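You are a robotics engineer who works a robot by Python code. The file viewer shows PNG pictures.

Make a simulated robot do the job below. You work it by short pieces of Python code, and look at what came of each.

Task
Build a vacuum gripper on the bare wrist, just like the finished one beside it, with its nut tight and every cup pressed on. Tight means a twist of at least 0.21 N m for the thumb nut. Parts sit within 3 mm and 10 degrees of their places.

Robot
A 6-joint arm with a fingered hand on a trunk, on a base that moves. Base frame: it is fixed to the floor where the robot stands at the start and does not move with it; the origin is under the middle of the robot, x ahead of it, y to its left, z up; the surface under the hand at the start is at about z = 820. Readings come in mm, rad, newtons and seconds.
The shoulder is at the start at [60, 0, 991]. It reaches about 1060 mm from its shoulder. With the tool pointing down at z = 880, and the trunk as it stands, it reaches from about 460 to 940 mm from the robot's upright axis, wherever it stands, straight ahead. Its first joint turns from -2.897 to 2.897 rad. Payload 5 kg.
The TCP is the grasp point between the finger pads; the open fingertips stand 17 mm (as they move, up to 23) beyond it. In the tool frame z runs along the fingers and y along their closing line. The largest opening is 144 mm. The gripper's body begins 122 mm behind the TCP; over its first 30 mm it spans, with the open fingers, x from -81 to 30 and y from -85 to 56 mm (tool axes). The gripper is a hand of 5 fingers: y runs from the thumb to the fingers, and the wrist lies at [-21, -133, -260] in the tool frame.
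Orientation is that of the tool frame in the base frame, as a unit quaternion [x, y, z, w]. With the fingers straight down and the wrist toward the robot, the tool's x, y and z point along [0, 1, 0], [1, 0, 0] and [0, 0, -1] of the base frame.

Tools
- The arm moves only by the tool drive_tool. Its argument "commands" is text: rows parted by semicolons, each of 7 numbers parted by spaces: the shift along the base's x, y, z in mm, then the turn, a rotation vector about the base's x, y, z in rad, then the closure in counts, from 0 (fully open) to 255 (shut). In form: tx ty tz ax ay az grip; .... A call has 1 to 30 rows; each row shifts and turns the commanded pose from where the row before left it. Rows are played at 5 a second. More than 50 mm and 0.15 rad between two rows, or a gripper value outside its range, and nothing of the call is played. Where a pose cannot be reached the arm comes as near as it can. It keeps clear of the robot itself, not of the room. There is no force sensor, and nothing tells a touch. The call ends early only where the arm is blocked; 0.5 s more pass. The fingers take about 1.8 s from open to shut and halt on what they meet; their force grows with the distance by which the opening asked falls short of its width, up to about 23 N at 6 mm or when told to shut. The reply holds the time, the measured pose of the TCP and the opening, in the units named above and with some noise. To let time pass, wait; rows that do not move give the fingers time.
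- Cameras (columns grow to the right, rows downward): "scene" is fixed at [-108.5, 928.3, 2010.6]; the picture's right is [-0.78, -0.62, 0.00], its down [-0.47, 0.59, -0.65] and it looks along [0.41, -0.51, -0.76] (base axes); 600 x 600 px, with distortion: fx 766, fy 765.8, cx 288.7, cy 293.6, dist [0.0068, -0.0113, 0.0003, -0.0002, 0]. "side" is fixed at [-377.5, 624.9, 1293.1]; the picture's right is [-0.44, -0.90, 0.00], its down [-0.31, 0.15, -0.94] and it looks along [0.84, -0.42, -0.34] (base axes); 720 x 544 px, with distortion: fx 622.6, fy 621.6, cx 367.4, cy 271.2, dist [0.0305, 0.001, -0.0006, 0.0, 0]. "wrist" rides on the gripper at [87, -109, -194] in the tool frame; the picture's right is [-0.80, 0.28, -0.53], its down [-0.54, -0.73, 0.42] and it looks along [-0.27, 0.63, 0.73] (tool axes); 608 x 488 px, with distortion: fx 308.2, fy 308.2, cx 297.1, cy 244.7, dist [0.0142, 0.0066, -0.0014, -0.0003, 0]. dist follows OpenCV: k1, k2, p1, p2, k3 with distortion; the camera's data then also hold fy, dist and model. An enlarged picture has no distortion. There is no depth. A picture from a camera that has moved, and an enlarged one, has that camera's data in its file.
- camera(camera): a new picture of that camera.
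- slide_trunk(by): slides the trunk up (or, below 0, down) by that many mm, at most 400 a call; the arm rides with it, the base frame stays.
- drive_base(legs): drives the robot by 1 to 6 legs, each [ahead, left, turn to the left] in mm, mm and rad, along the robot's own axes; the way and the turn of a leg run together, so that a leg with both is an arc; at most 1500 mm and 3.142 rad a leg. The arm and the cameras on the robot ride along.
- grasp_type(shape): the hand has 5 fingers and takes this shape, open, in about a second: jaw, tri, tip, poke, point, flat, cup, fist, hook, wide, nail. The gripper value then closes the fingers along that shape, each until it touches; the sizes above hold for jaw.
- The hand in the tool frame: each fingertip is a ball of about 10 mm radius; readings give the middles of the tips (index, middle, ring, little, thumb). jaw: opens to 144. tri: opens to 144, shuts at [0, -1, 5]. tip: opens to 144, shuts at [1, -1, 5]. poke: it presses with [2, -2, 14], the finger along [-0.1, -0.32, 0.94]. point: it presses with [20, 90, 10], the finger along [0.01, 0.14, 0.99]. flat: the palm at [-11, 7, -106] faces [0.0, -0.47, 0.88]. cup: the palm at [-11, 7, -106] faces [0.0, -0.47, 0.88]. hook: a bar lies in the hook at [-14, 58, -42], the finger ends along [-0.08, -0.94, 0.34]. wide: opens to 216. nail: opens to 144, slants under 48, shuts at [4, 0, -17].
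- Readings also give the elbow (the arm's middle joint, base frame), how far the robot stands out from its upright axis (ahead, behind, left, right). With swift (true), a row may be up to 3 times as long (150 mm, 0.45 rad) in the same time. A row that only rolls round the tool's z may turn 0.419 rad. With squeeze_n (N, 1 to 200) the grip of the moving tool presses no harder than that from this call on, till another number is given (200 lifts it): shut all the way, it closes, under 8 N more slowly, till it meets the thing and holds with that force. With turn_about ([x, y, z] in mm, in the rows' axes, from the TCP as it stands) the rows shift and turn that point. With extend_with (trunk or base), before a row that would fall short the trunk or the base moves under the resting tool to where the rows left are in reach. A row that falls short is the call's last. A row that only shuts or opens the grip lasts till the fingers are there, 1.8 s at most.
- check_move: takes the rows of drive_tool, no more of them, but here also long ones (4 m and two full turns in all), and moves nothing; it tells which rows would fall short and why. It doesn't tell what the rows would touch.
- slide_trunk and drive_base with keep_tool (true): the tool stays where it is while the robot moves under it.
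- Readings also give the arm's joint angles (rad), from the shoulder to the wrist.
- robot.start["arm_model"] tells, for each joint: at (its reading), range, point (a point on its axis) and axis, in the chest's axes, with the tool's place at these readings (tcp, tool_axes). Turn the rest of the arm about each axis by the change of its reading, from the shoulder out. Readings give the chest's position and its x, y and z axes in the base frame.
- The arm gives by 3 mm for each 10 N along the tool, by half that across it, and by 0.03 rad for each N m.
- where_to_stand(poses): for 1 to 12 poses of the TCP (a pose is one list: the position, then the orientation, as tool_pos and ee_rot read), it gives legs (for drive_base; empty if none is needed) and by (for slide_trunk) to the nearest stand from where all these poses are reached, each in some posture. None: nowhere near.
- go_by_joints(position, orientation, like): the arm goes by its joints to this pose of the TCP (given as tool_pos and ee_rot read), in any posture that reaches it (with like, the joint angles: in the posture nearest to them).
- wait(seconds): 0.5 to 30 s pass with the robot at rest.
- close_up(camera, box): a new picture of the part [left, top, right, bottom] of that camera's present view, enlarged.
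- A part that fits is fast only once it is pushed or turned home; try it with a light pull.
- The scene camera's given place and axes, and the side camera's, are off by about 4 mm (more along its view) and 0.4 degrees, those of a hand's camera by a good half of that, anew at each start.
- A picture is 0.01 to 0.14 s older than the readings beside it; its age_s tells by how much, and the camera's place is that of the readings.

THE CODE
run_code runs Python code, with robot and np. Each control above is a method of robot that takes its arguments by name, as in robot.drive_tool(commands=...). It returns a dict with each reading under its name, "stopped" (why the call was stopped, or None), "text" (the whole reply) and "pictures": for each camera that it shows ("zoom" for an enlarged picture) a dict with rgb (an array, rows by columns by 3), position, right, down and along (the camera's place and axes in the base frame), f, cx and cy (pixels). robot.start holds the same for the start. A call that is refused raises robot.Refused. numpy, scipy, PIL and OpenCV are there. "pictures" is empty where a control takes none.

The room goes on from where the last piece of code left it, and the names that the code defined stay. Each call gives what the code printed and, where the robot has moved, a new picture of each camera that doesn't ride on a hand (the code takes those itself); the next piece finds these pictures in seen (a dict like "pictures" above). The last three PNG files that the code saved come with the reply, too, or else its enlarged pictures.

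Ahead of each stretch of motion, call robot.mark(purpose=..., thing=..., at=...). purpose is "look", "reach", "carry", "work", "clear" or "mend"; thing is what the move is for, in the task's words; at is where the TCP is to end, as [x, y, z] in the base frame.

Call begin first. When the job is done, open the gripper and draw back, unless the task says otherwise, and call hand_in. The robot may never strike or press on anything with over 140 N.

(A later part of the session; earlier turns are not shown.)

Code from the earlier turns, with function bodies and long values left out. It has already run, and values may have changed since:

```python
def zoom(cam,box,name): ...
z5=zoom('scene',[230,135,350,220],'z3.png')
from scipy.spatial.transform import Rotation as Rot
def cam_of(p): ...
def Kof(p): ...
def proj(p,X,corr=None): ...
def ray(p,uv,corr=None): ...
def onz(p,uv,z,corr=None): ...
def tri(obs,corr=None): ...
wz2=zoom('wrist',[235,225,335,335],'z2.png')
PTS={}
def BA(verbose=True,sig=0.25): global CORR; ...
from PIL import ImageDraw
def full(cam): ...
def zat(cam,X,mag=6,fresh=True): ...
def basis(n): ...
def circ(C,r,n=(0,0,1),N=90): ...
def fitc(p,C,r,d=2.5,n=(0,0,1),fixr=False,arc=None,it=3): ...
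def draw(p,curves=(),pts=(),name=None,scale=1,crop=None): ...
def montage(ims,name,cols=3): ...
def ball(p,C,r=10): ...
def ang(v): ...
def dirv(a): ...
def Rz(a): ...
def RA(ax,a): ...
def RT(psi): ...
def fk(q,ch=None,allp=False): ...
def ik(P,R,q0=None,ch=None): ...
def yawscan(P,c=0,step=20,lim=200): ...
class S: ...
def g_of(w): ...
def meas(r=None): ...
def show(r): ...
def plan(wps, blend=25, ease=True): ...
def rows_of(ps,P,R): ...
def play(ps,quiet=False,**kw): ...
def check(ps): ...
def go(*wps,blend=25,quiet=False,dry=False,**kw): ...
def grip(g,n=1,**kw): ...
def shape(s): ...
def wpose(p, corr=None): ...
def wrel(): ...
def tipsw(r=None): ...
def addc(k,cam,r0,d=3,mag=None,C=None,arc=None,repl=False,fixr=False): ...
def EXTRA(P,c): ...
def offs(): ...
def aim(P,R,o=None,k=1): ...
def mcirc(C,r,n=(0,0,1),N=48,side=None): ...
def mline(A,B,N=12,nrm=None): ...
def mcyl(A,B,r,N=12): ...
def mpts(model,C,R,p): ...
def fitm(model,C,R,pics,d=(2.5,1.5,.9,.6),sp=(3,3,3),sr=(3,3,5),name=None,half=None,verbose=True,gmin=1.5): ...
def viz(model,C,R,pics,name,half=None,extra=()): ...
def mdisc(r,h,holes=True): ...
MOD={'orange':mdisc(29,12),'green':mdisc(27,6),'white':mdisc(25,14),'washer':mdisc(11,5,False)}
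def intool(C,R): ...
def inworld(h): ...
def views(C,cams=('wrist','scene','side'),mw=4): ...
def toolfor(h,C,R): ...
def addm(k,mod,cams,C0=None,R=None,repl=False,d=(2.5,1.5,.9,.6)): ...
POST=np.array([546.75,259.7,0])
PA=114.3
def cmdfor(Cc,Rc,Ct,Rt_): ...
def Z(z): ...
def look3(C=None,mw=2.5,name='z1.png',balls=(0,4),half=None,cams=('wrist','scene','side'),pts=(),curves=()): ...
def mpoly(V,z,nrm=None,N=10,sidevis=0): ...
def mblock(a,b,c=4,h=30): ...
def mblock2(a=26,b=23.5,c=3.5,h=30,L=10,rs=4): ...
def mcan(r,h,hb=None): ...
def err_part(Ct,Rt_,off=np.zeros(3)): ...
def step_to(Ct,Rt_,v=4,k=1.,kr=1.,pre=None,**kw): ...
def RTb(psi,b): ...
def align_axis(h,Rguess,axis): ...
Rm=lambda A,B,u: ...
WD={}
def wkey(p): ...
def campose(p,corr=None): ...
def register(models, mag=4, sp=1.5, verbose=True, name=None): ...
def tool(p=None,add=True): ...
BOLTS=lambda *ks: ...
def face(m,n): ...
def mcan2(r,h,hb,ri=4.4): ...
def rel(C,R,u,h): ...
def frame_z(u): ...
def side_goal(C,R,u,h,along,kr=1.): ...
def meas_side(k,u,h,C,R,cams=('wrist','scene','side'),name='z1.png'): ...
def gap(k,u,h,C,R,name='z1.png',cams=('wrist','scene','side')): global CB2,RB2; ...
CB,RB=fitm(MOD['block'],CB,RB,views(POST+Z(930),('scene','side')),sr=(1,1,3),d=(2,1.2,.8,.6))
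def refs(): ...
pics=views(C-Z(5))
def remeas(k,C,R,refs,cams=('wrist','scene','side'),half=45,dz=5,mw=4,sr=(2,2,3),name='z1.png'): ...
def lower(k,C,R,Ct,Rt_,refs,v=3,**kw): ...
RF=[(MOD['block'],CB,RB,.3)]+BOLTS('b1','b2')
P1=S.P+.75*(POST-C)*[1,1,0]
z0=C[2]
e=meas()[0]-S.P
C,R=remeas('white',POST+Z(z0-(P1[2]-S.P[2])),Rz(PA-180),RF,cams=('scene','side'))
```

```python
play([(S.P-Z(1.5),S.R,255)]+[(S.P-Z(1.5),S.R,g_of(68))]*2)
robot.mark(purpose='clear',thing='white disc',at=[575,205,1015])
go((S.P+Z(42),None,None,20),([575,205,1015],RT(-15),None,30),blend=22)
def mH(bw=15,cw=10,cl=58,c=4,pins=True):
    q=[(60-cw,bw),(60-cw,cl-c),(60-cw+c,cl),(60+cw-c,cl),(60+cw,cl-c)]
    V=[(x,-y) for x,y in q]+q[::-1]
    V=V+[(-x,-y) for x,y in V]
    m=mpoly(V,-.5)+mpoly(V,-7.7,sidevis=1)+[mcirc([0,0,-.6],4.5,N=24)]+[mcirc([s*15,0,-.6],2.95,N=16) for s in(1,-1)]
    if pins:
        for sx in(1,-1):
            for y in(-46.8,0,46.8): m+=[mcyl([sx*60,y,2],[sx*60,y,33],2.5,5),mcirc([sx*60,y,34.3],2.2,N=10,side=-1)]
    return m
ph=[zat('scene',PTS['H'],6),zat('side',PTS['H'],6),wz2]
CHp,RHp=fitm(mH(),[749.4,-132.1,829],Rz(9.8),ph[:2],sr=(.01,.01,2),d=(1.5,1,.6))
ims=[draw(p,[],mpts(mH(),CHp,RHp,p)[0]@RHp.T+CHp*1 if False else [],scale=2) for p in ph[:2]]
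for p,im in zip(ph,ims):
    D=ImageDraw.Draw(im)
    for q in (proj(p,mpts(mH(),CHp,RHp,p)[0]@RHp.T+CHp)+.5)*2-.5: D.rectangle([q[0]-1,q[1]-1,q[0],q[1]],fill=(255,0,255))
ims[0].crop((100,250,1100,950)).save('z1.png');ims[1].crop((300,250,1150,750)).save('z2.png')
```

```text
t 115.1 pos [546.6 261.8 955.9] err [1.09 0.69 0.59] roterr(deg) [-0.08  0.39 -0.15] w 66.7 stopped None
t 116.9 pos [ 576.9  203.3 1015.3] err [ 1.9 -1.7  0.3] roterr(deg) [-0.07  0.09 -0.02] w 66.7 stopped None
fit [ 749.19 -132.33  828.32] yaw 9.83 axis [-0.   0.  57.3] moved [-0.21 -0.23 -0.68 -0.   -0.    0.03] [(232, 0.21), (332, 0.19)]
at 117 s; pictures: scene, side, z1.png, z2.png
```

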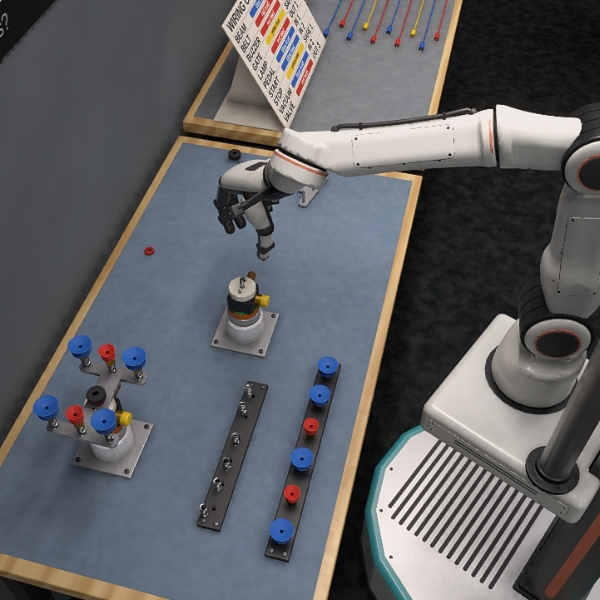

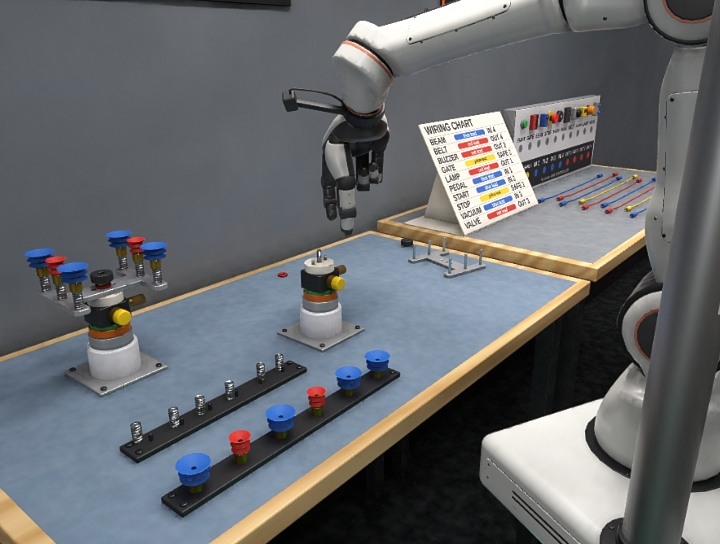

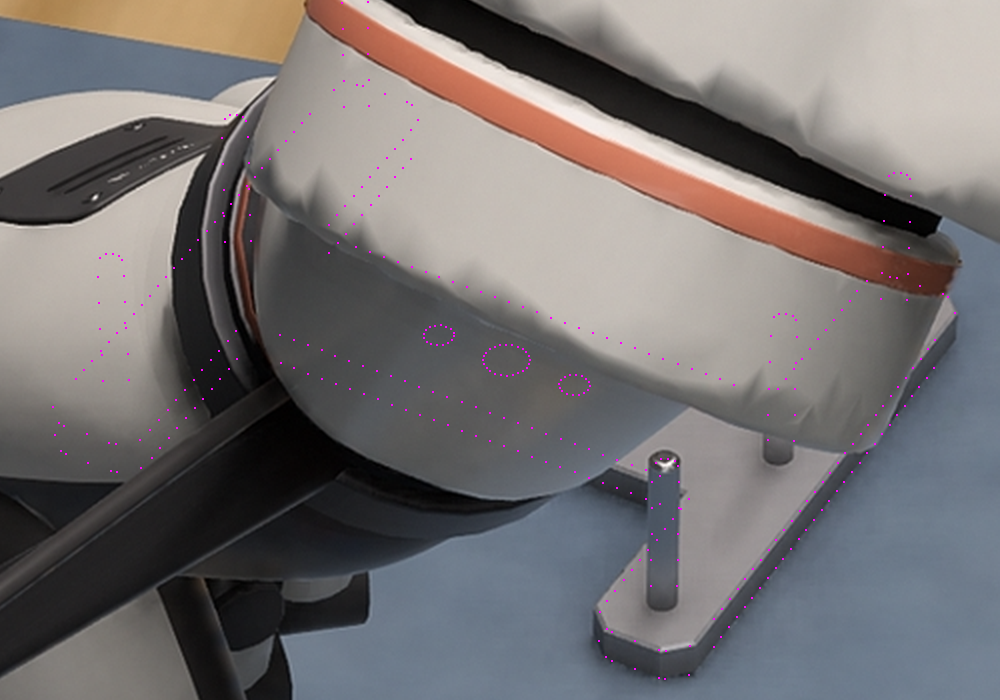

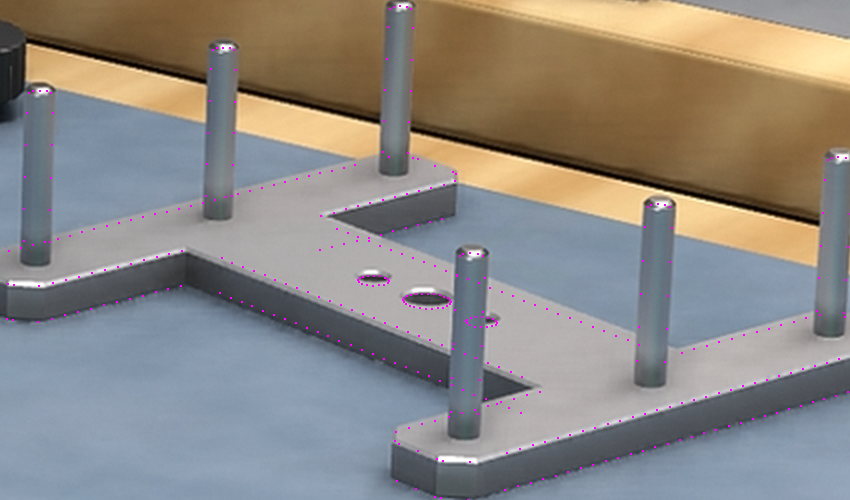

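```python
def mH(bw=15,cw=10,cl=58,c=4,pins=True,px=60,py=46.8,rp=3,hp=35.5):
    q=[(px-cw,bw),(px-cw,cl-c),(px-cw+c,cl),(px+cw-c,cl),(px+cw,cl-c)]
    V=[(x,-y) for x,y in q]+q[::-1]
    V=V+[(-x,-y) for x,y in V]
    m=mpoly(V,-.5)+mpoly(V,-7.7,sidevis=1)+[mcirc([0,0,-.6],4.5,N=24)]+[mcirc([s*15,0,-.6],2.95,N=16) for s in(1,-1)]
    if pins:
        for sx in(1,-1):
            for y in(-py,0,py): m+=[mcyl([sx*px,y,2],[sx*px,y,hp-2],rp,5),mcirc([sx*px,y,hp-.7],rp-.4,N=10,side=-1)]
    return m
ph=[z5,zat('side',PTS['H'],6),wz2]
for kw in [dict(bw=14),dict(bw=15),dict(bw=14.5,cl=59),dict(bw=14,cl=57),dict(bw=14,cw=9.5),dict(bw=14,cw=10.5)]:
    print(kw,end=' ');CHp,RHp=fitm(mH(**kw),[749.4,-132.1,829],Rz(9.8),ph,sr=(.01,.01,2),d=(1.2,.8,.6))
def big(model,C,R,p,name,scale=2,crop=None):
    im=draw(p,scale=scale);D=ImageDraw.Draw(im)
    uv=(proj(p,mpts(model,C,R,p)[0]@R.T+C)+.5)*scale-.5
    for q in uv: D.rectangle([q[0]-1,q[1]-1,q[0],q[1]],fill=(255,0,255))
    im.crop((*(uv.min(0)-30).astype(int),*(uv.max(0)+30).astype(int))).save(name)
big(mH(bw=14),CHp,RHp,z5,'z1.png',3);big(mH(bw=14),CHp,RHp,wz2,'z2.png',3)
```

```text
{'bw': 14} fit [ 749.33 -131.89  828.24] yaw 9.93 axis [-0.  -0.  57.3] moved [-0.07  0.21 -0.76  0.   -0.    0.13] [(345, 0.26), (328, 0.18), (343, 0.22)]
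{'bw': 15} fit [ 749.55 -132.21  828.18] yaw 9.94 axis [-0.   0.  57.3] moved [ 0.15 -0.11 -0.82 -0.   -0.    0.14] [(355, 0.33), (334, 0.16), (350, 0.31)]
{'bw': 14.5, 'cl': 59} fit [ 749.47 -132.16  828.29] yaw 9.98 axis [-0.  -0.  57.3] moved [ 0.07 -0.06 -0.71  0.   -0.    0.18] [(359, 0.36), (353, 0.23), (355, 0.24)]
{'bw': 14, 'cl': 57} fit [ 749.36 -131.83  828.13] yaw 9.93 axis [-0.   0.  57.3] moved [-0.04  0.27 -0.87 -0.   -0.    0.13] [(342, 0.26), (321, 0.2), (332, 0.21)]
{'bw': 14, 'cw': 9.5} fit [ 748.86 -131.75  828.22] yaw 9.94 axis [-0.  -0.  57.3] moved [-0.54  0.35 -0.78  0.   -0.    0.14] [(335, 0.35), (320, 0.19), (325, 0.21)]
{'bw': 14, 'cw': 10.5} fit [ 749.94 -132.31  828.29] yaw 9.96 axis [-0.   0.  57.3] moved [ 0.54 -0.21 -0.71 -0.   -0.    0.16] [(365, 0.28), (364, 0.22), (368, 0.24)]
at 117 s; pictures: z1.png, z2.png
```

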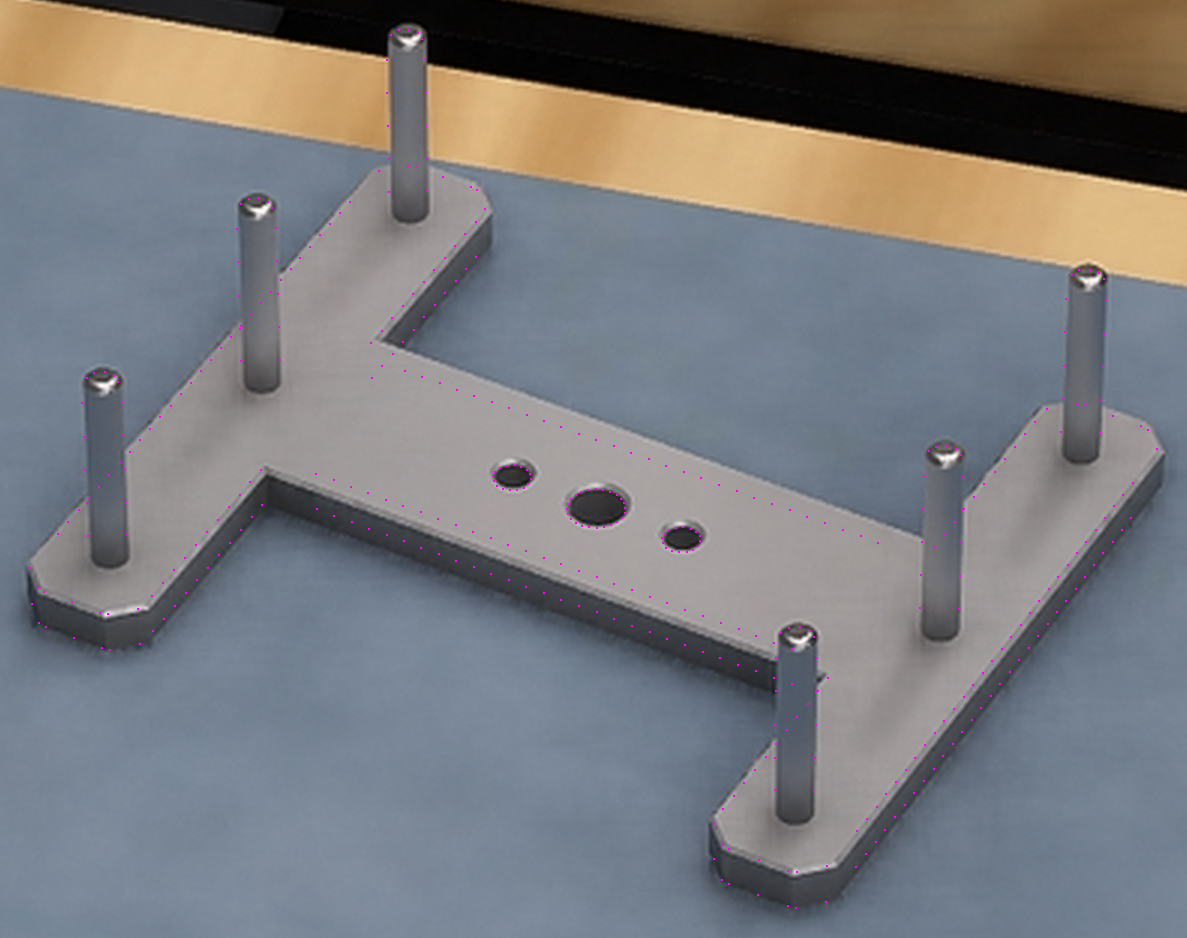

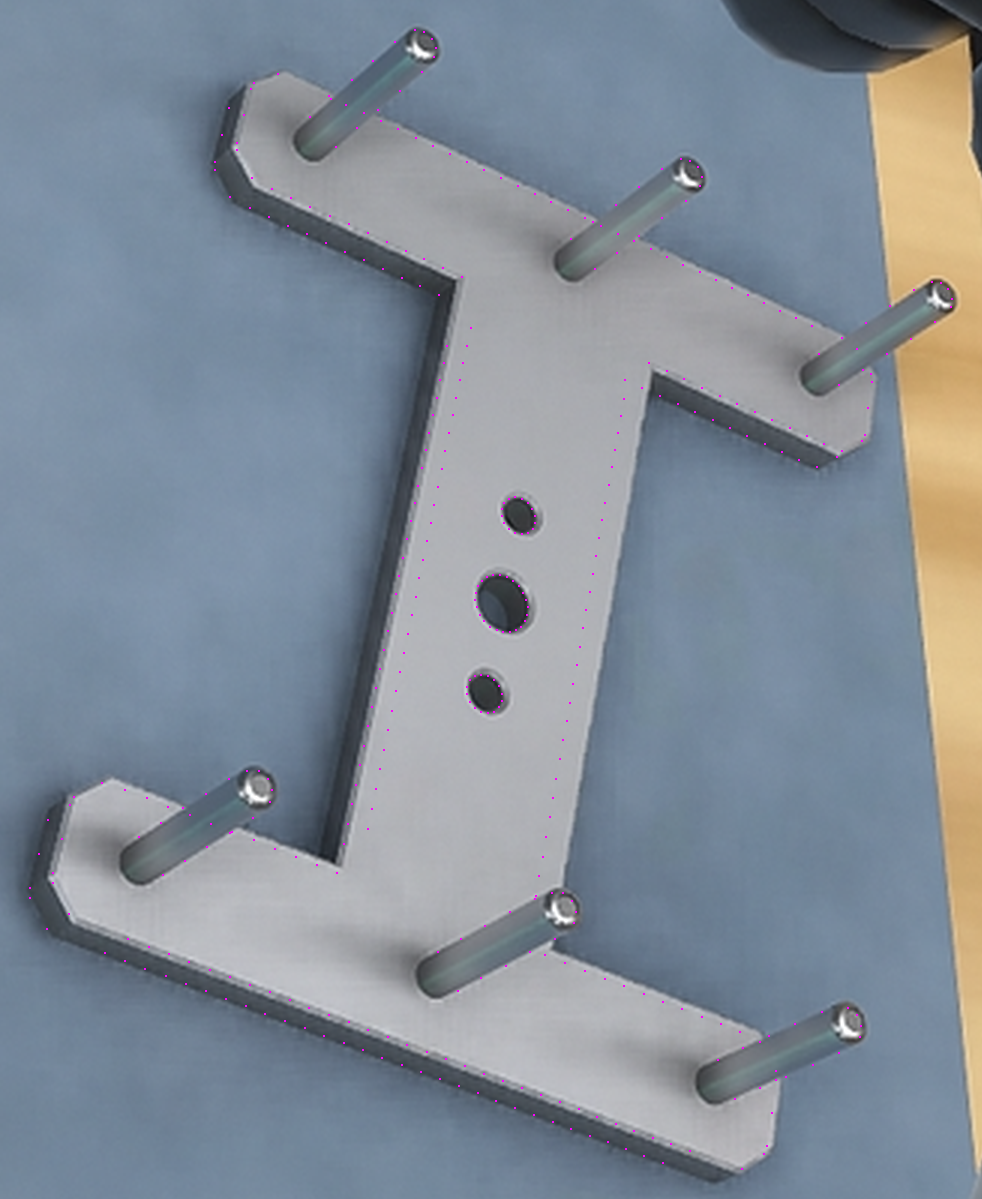

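```python
MOD['H']=mH(bw=17,hp=36,c=4.5)
CHp,RHp=fitm(MOD['H'],[749.4,-132.1,828.6],Rz(9.9),ph,sr=(.01,.01,2),d=(1.2,.8,.6))
psi=ang(RHp[:,0])-90;Rp=RT(psi)
tg=CHp-Rp@np.array([2.4,0.6,0]);tg[2]=816.3
robot.mark(purpose='reach',thing='H plate',at=list(tg))
shape('nail')
ps=go((tg+[-25,40,125],RT(psi+10),g_of(42),46),(tg+Z(24),Rp,None,25),blend=45,dry=True)
play(ps);print(S.last['fingertips'],S.last['joint angles'])
```

```text
fit [ 749.29 -131.84  828.27] yaw 9.91 axis [-0.  -0.  57.3] moved [-0.11  0.26 -0.33  0.   -0.    0.01] [(363, 0.22), (341, 0.17), (370, 0.24)]
t 117.8 pos [ 576.9  203.4 1015.1] err [ 1.9 -1.6  0.1] roterr(deg) [-0.16  0.02 -0.02] w 135.5 stopped None
[[-0.2, 81.3, 3.6], [-13.4, -4.9, -61.2], [-35.6, -10.7, -78.4], [-51.5, -11.6, -88.3], [-0.1, -82.1, 3.3]]
{'n': 13, 'err': 0.0, 'jump': np.float64(0.1), 'margin': np.float64(0.71), 'q': array([ 0.01,  0.69,  0.  ,  1.32, -1.09,  1.32,  1.34])}
t 121.4 pos [ 747.6 -132.9  842.6] err [ 0.78 -1.24  2.3 ] roterr(deg) [ 0.09  0.24 -0.27] w 41.3 stopped None
[[2.6, 31.5, -16.3], [-13.4, -5.2, -67.6], [-35.6, -10.7, -78.4], [-51.5, -11.6, -88.3], [3.1, -33.4, -16.7]] [0.01, 0.686, 0.0, 1.316, -1.086, 1.328, 1.332]
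at 121 s; pictures: scene, side
```

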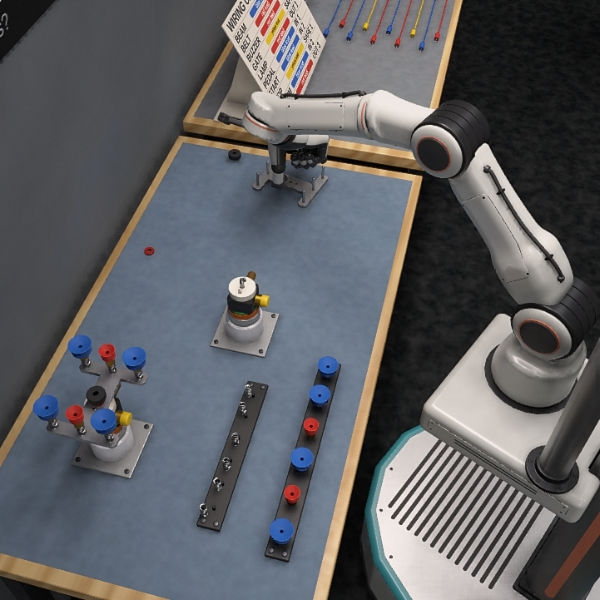

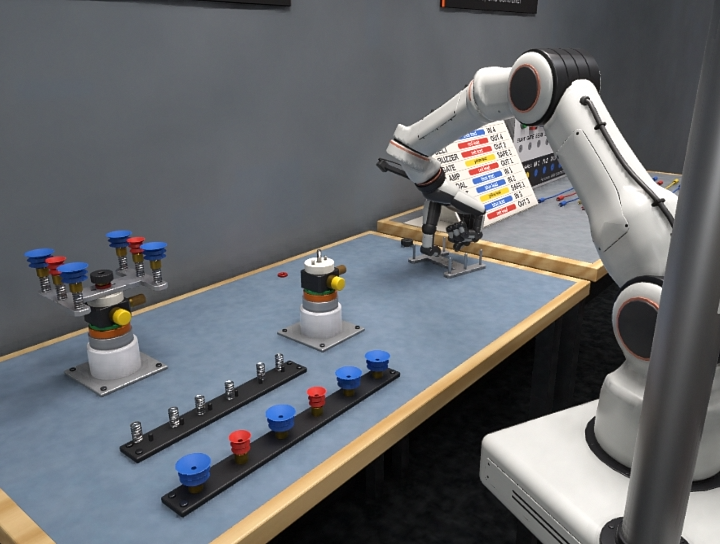

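```python
o=offs()[0];print(o,meas()[0]-S.P)
pw=zat('wrist',CHp,2.2)
Cw,Rw=fitm(MOD['H'],CHp,RHp,[pw],sr=(.3,.3,2),sp=(2,2,2));print('true offset',o-(Cw-CHp),'in tool',intool(Cw,Rw)[0])
big(MOD['H'],Cw,Rw,pw,'z2.png')
look3(CHp+Z(15),pts=[CHp])
```

```text
[ 2.5  -3.3   1.84] [ 0.78 -1.24  2.3 ]
fit [ 749.8  -133.25  829.42] yaw 9.93 axis [-0.02  0.1  57.3 ] moved [ 0.51 -1.42  1.15 -0.1  -0.02  0.01] [(296, 0.31)]
true offset [ 2.   -1.88  0.69] in tool [ 0.77 -1.55 12.73]
at 121 s; pictures: z2.png, z1.png
```

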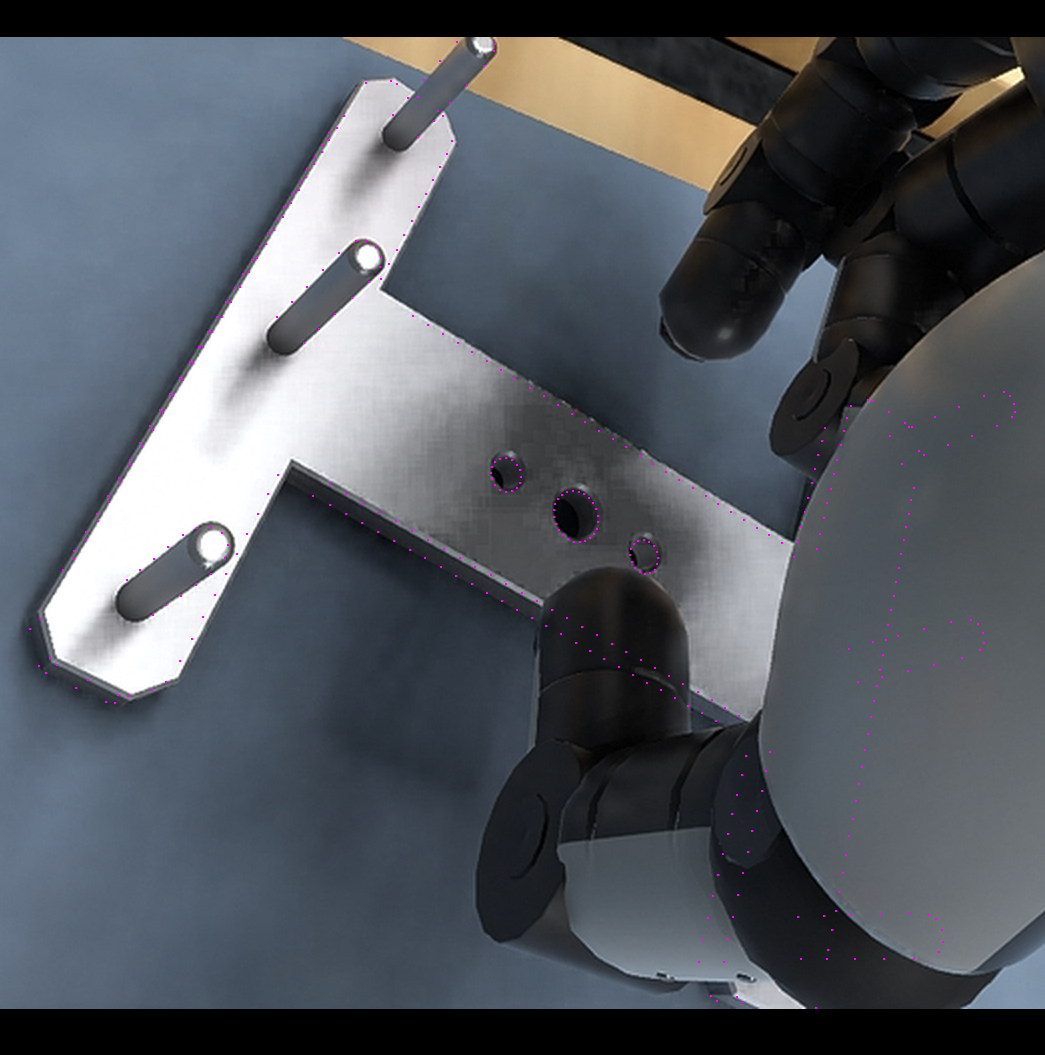

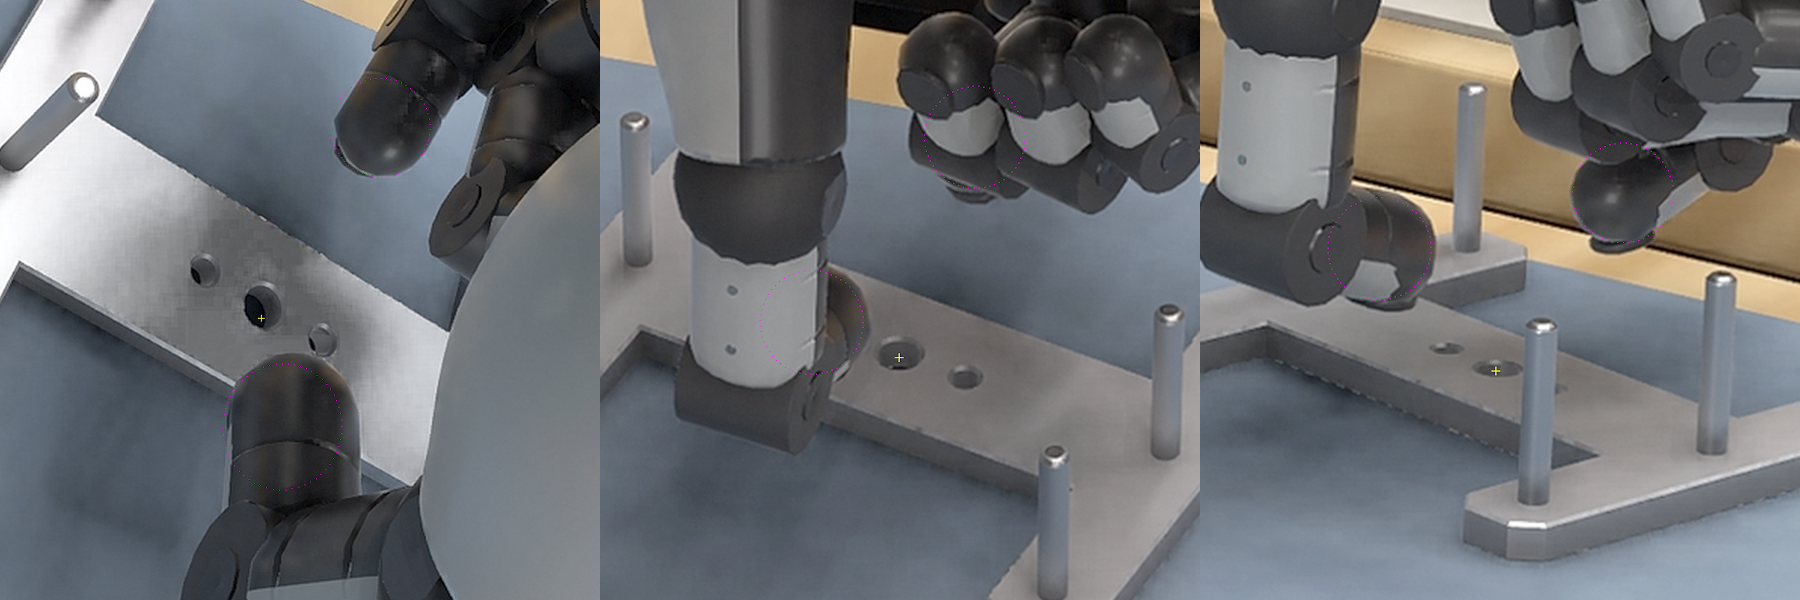

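```python
P=S.P+Rp@np.array([-1.5,-1.95,0]);P[2]=815.0
go((P+Z(12),None,None,7),(P,None,None,5),blend=4)
o=offs()[0];pw=zat('wrist',CHp,2.2)
Cw,Rw=fitm(MOD['H'],CHp,RHp,[pw],sr=(.3,.3,2),sp=(2,2,2),d=(3.5,2.5,1.5,.9,.6));print('true offset',o-(Cw-CHp),'in tool',intool(Cw,Rw)[0],S.last['fingertips'])
look3(CHp+Z(5),pts=[CHp],half=45)
```

```text
t 123.6 pos [ 746.  -132.   816.3] err [ 0.99 -2.01  1.3 ] roterr(deg) [ 0.09  0.24 -0.16] w 42.0 stopped None
fit [ 747.87 -132.66  828.74] yaw 9.73 axis [-0.06  0.08 57.3 ] moved [-1.42 -0.83  0.47 -0.08 -0.06 -0.18] [(274, 0.27)]
true offset [ 3.02 -1.45 -0.57] in tool [  1.15   0.58 -13.84] [[2.6, 31.5, -16.3], [-13.4, -5.2, -67.6], [-35.6, -10.7, -78.4], [-51.5, -11.6, -88.3], [1.5, -33.0, -17.6]]
at 124 s; pictures: scene, side, z1.png
```

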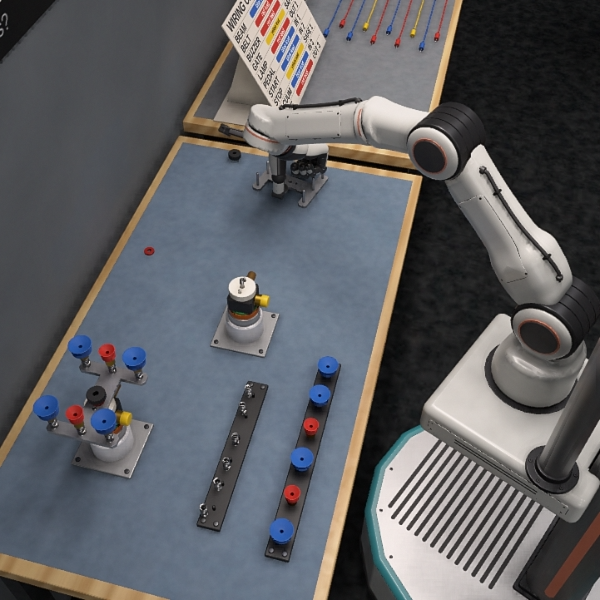

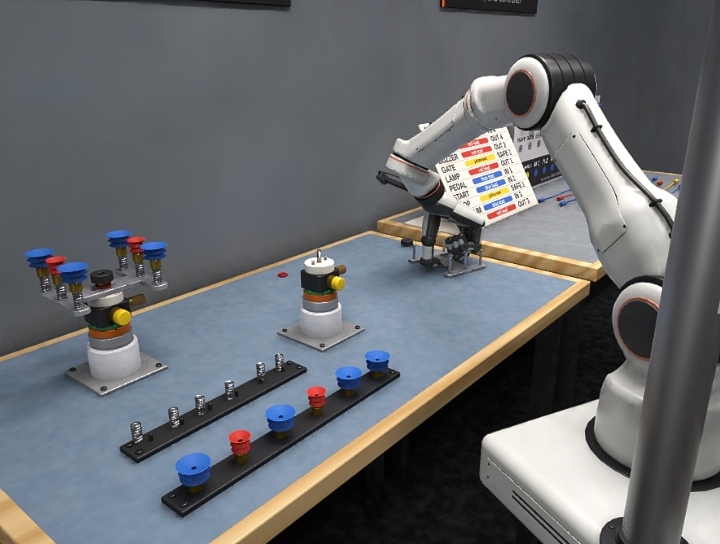

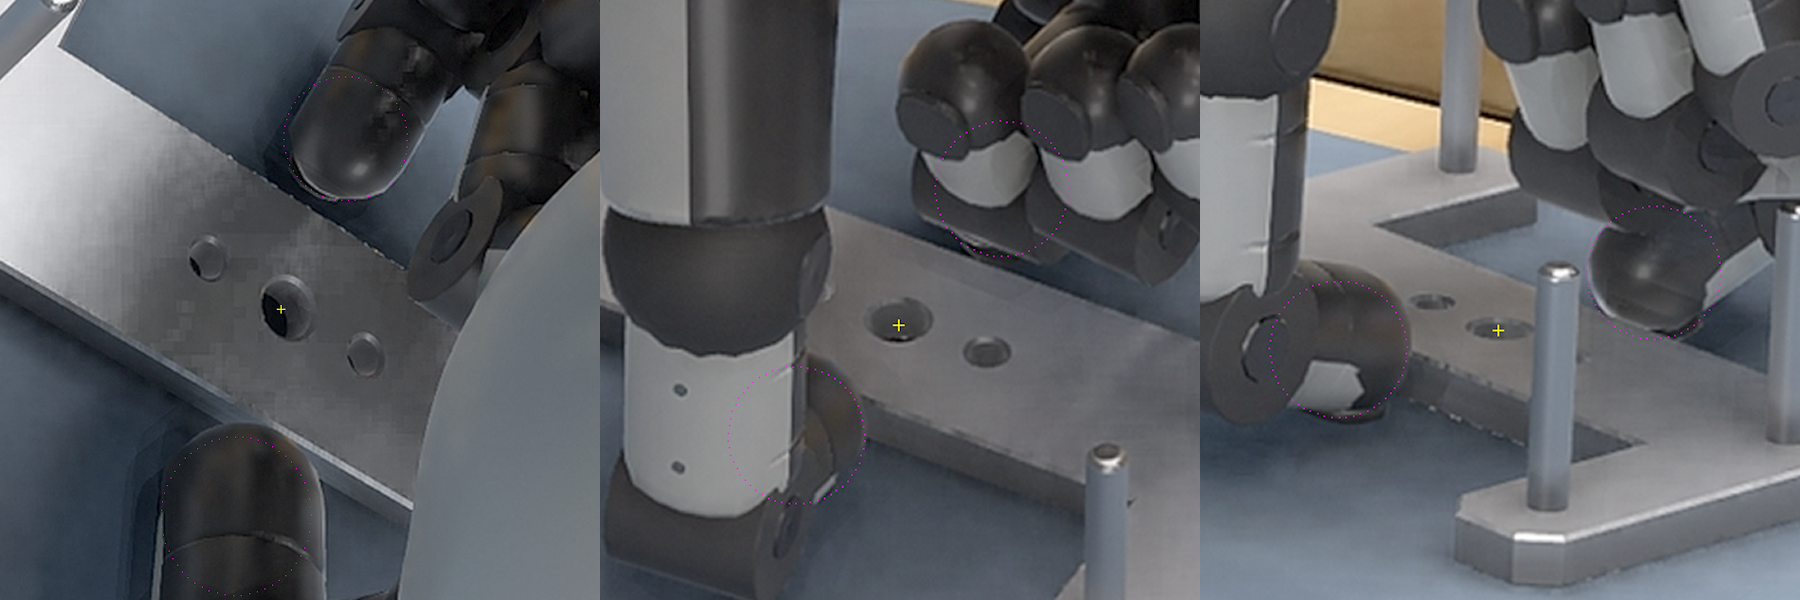

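```python
P=S.P+Rp@np.array([-1.6,0,0])
play([(P,S.R,S.g)]+[(P,S.R,255)]*3,squeeze_n=8);print(S.last['fingertips'])
Cw,Rw=fitm(MOD['H'],Cw,Rw,[zat('wrist',CHp,2.2)],sr=(1,1,2),sp=(2,2,2),d=(3.5,2.5,1.5,.9,.6));held=intool(Cw,Rw);print(held[0])
robot.mark(purpose='carry',thing='H plate',at=[546,260,950])
go((S.P+Z(8),None,None,4),(S.P+Z(20),None,None,8));print(S.last['fingertips'])
C,R=inworld(held);pw=zat('wrist',C,2.2)
C,R=fitm(MOD['H'],C,R,[pw],sr=(5,5,2),sp=(2,2,2),d=(5,3.5,2.5,1.5,.9,.6));h2=intool(C,R);print(h2[0],np.degrees(Rot.from_matrix(h2[1]@held[1].T).as_rotvec()))
viz(MOD['H'],C,R,[pw]+views(C,('scene','side')),'z1.png');
```

```text
t 125.3 pos [ 745.1 -132.7  814.7] err [ 1.67 -2.43 -0.3 ] roterr(deg) [ 0.1   0.12 -0.16] w 30.0 stopped None
[[3.7, 23.7, -16.1], [-11.7, -5.6, -76.1], [-35.4, -8.9, -85.5], [-51.8, -10.4, -94.1], [3.1, -26.5, -17.8]]
fit [ 747.86 -131.49  829.52] yaw 9.83 axis [-0.16  0.12 57.3 ] moved [-0.01  1.17  0.79 -0.04 -0.1   0.1 ] [(274, 0.25)]
[  3.07  -0.7  -13.06]
t 126.6 pos [ 743.6 -131.1  836.2] err [ 0.17 -0.83  1.2 ] roterr(deg) [ 0.1   0.12 -0.16] w 25.6 stopped None
[[3.0, 23.4, -14.3], [-11.3, -4.3, -82.5], [-36.6, -7.4, -92.3], [-53.8, -7.5, -99.5], [2.5, -26.9, -16.9]]
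fit [ 747.87 -131.18  845.17] yaw 10.04 axis [ 5.87  6.86 56.58] moved [ 0.47  0.53 -4.73 -6.76  6.1   0.49] [(204, 0.21)]
[ 3.64 -1.13 -8.34] [-5.62 -7.16 -0.47]
at 127 s; pictures: scene, side, z1.png
```

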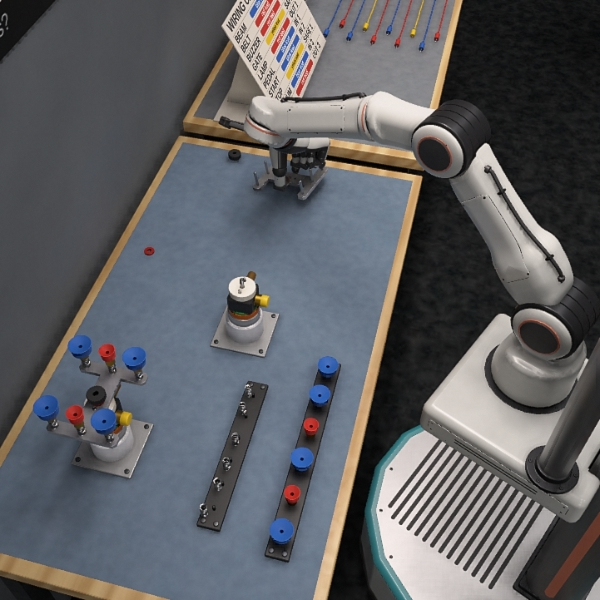

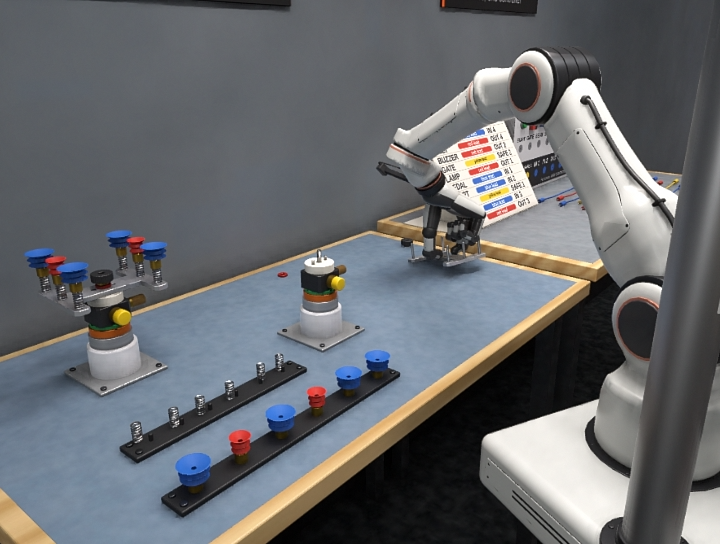

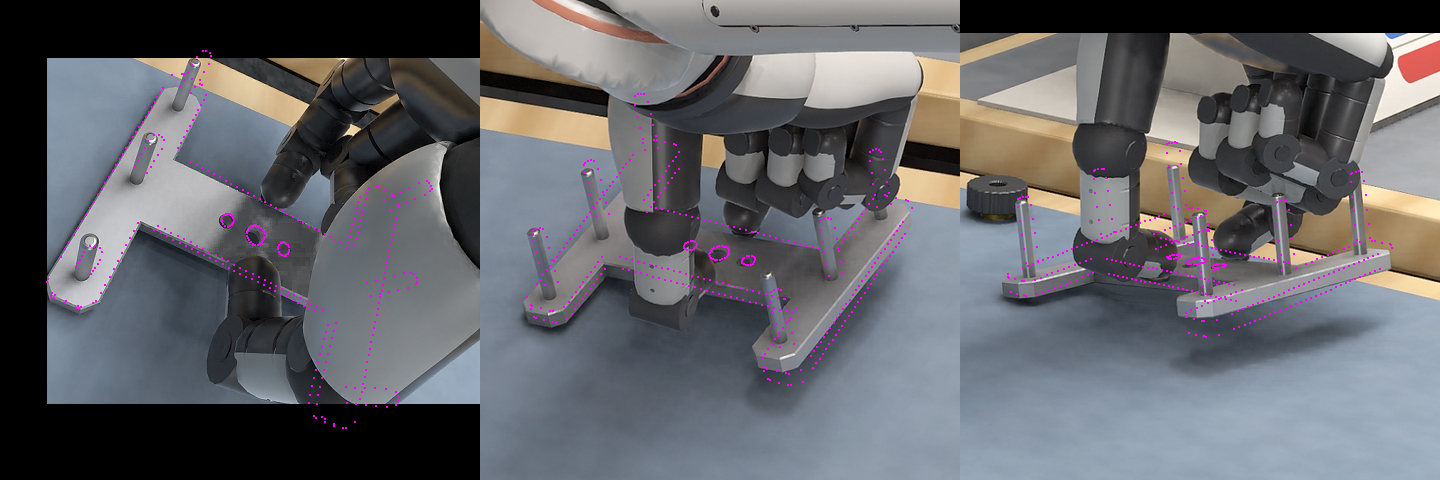

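```python
pics=[zat('wrist',C,2.2)]+views(C,('scene','side'))
for ty in(10,14):
    C2,R2=fitm(MOD['H'],C,RA(RHp[:,1],ty)@RA(RHp[:,0],-4)@RHp,pics,sr=(6,6,2),sp=(3,3,3),d=(5,3.5,2.5,1.5,.9,.6))
print('lowest',(mpts(MOD['H'],C2,R2,pics[1])[0]@R2.T+C2)[:,2].min(),intool(C2,R2)[0])
viz(MOD['H'],C2,R2,pics,'z2.png')
look3(C2,half=35,mw=4)
```

```text
fit [ 749.09 -130.2   843.18] yaw 9.53 axis [11.18  2.91 56.12] moved [ 1.22  0.98 -1.98  2.62  2.06 -0.94] [(197, 0.37), (357, 0.33), (383, 0.29)]
fit [ 748.6  -130.02  843.53] yaw 9.43 axis [11.22  3.24 56.1 ] moved [ 0.72  1.16 -1.63  2.93 -1.85 -1.07] [(196, 0.39), (361, 0.33), (368, 0.32)]
lowest 820.6441319821721 [ 4.55 -2.14 -6.7 ]
at 127 s; pictures: z2.png, z1.png
```

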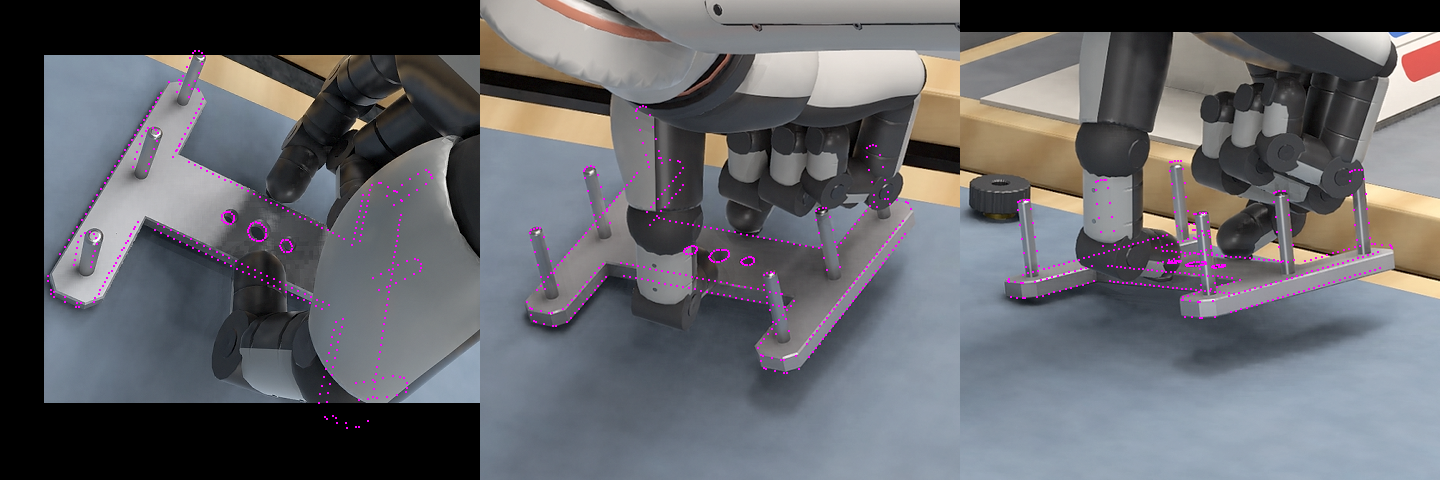

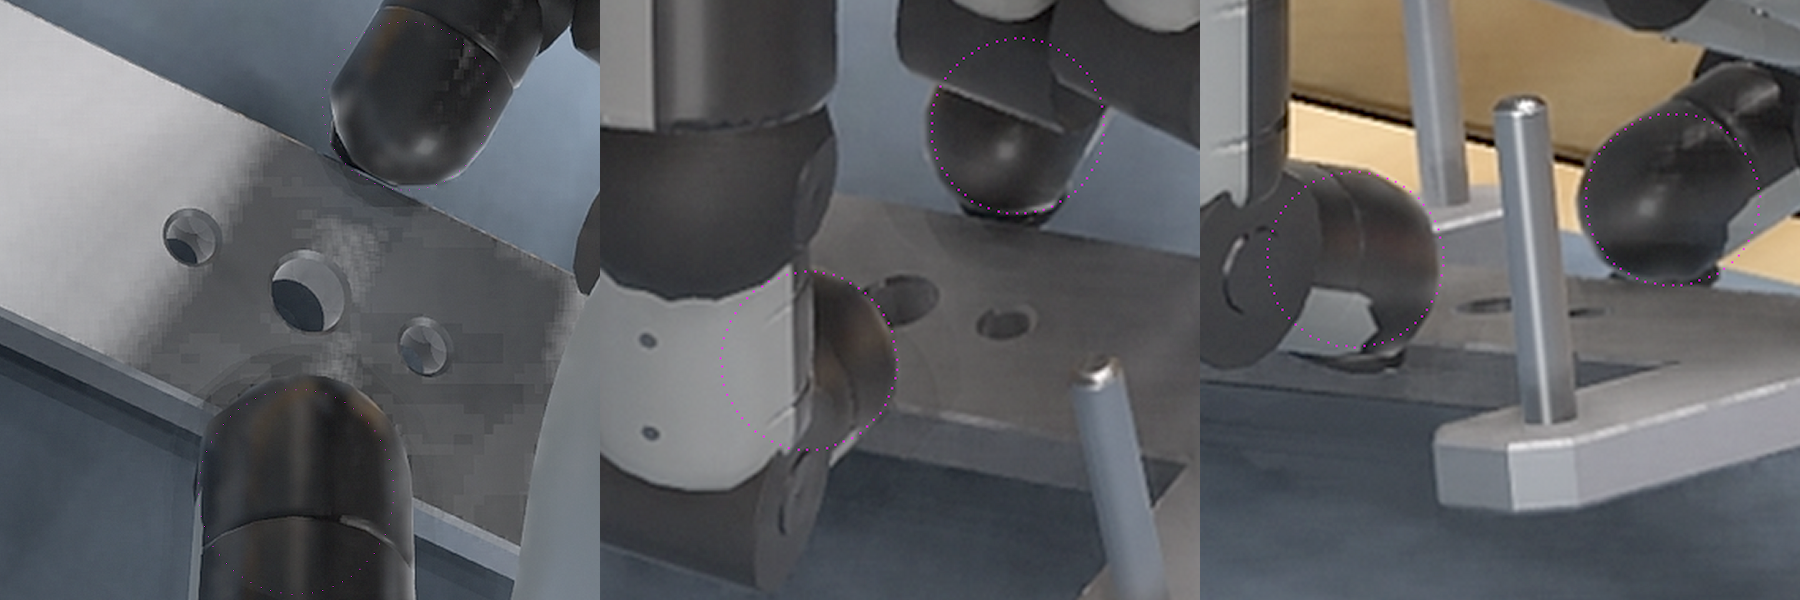

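```python
robot.mark(purpose='mend',thing='H plate',at=[746,-131,900])
go((S.P-Z(15),None,None,4))
play([(S.P,S.R,g_of(44))]*2)
go((S.P+Z(72),None,None,22))
shape('tip')
pics=[zat('wrist',CHp,2.2)]+views(CHp,('scene','side'))
CHp,RHp=fitm(MOD['H'],CHp,RHp,pics[1:],sr=(.3,.3,3),sp=(3,3,.5),d=(4,2.5,1.5,.9,.6))
viz(MOD['H'],CHp,RHp,pics,'z1.png');
```

```text
t 127.8 pos [ 743.4 -131.9  820.8] err [-0.03 -1.63  0.8 ] roterr(deg) [ 0.1   0.12 -0.16] w 25.6 stopped None
t 129.5 pos [ 743.3 -131.8  820.7] err [-0.13 -1.53  0.7 ] roterr(deg) [ 0.09  0.24 -0.16] w 43.4 stopped None
t 131.0 pos [ 744.6 -130.6  891.4] err [ 1.17 -0.33 -0.6 ] roterr(deg) [ 0.09  0.24 -0.16] w 43.2 stopped None
t 131.9 pos [ 744.6 -130.5  891.1] err [ 1.17 -0.23 -0.9 ] roterr(deg) [ 0.09  0.24 -0.16] w 129.4 stopped None
[[0.0, 80.8, 4.1], [-12.4, -5.1, -66.1], [-35.2, -10.1, -77.3], [-51.2, -12.1, -87.7], [1.6, -82.7, 3.4]]
fit [ 747.59 -129.69  828.25] yaw 9.53 axis [-0.06  0.03 57.3 ] moved [-1.7   2.15 -0.02 -0.03 -0.06 -0.38] [(334, 0.24), (383, 0.15)]
at 133 s; pictures: scene, side, z1.png
```

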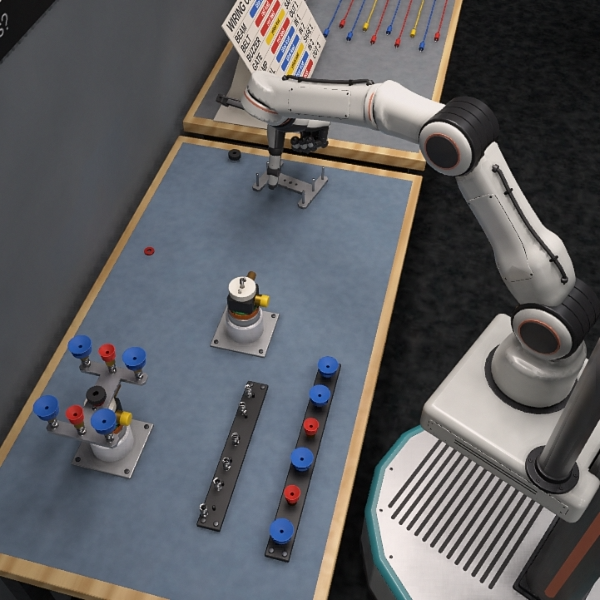

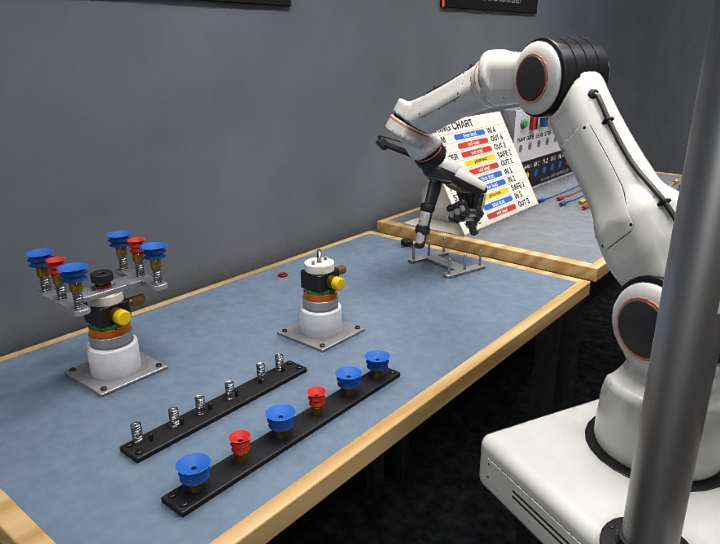

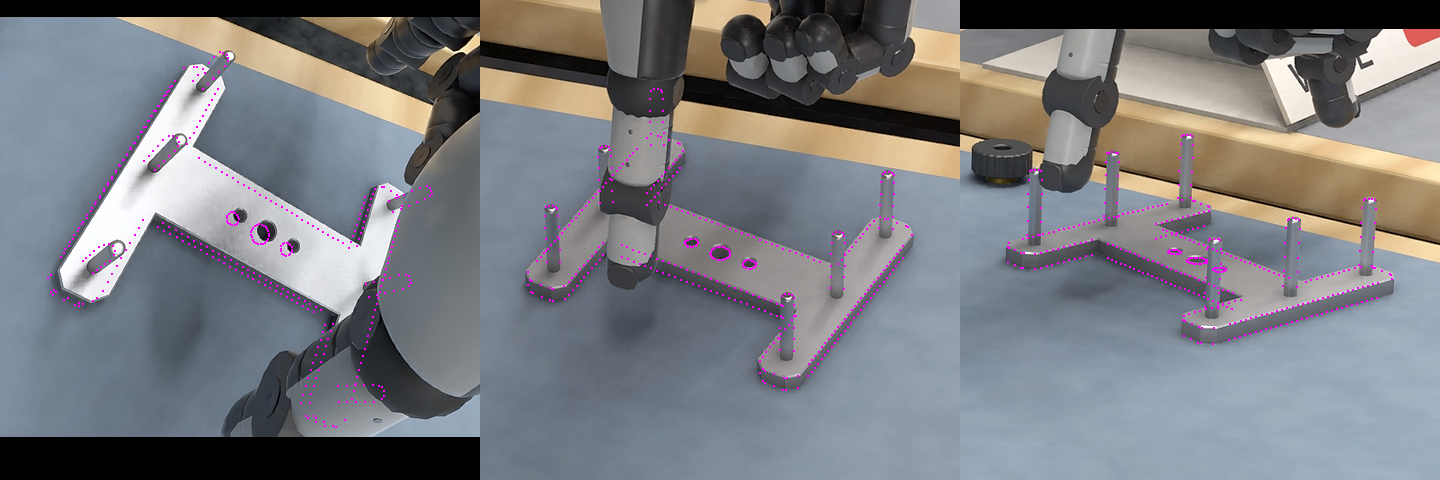

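```python
psi=ang(RHp[:,0]);Rp=RT(psi)
tg=CHp-Rp@np.array([0,-.8,0]);tg[2]=854.5
robot.mark(purpose='reach',thing='H plate',at=list(tg))
go((tg+Z(38),RT(psi-6),None,30),(tg+Z(22),Rp,None,10),blend=6)
```

```text
t 136.6 pos [ 749.8 -128.5  875.9] err [ 1.43  1.06 -0.6 ] roterr(deg) [-0.07 -0.09 -0.29] w 131.4 stopped None
at 137 s; pictures: scene, side
```

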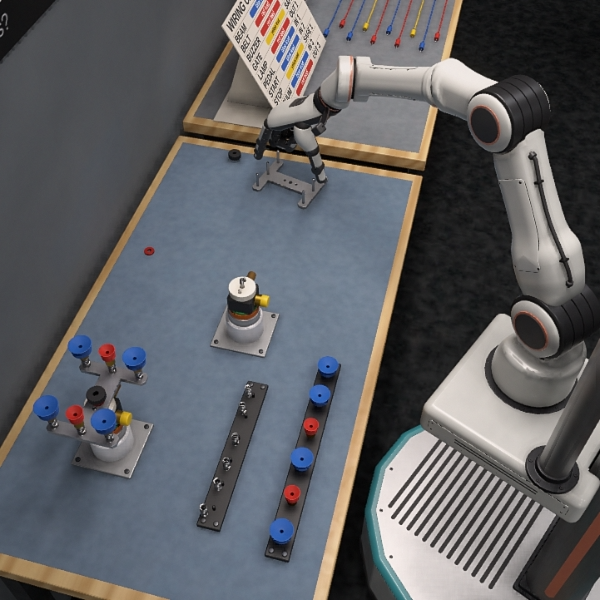

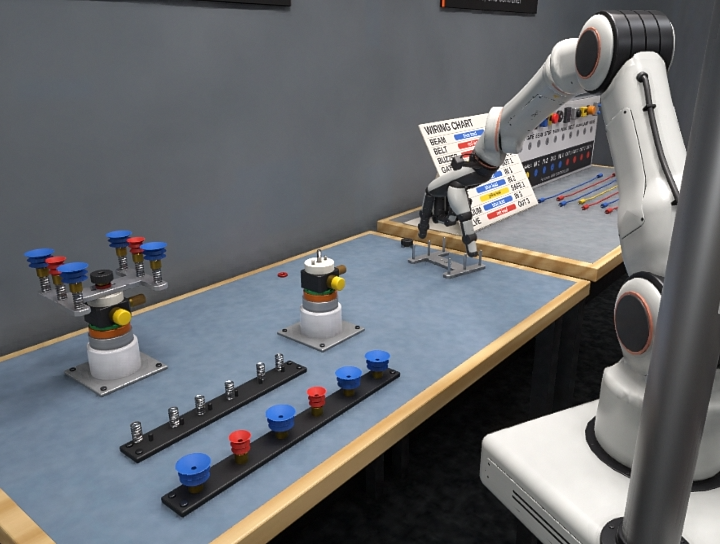

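```python
def chk(mod,C,R,mw=2.2):
    o=offs()[0];pw=zat('wrist',C,mw)
    Cw,Rw=fitm(mod,C,R,[pw],sr=(.3,.3,2),sp=(2.5,2.5,2.5),d=(4,2.5,1.5,.9,.6));h=intool(Cw,Rw)
    print('true offset',o-(Cw-C),'reading',meas()[0]-S.P,'in tool',h[0],'yaw in tool',ang(h[1][:,0]),S.last['fingertips'][0],S.last['fingertips'][4]);return Cw,Rw,pw
Cw,Rw,pw=chk(MOD['H'],CHp,RHp)
WD[wkey(pw)]=CHp-Cw
look3(CHp+Z(35),half=100,mw=1.5)
```

```text
fit [ 748.56 -129.65  828.66] yaw 9.66 axis [-0.28  0.17 57.3 ] moved [ 0.98  0.04  0.41 -0.14 -0.22  0.13] [(335, 0.21)]
true offset [ 1.54  0.89 -0.33] reading [ 1.43  1.06 -0.6 ] in tool [-0.67 -2.45 47.92] yaw in tool 89.63479055918582 [0.1, 81.2, 4.5] [0.3, -83.9, 2.5]
at 141 s; pictures: z1.png
```

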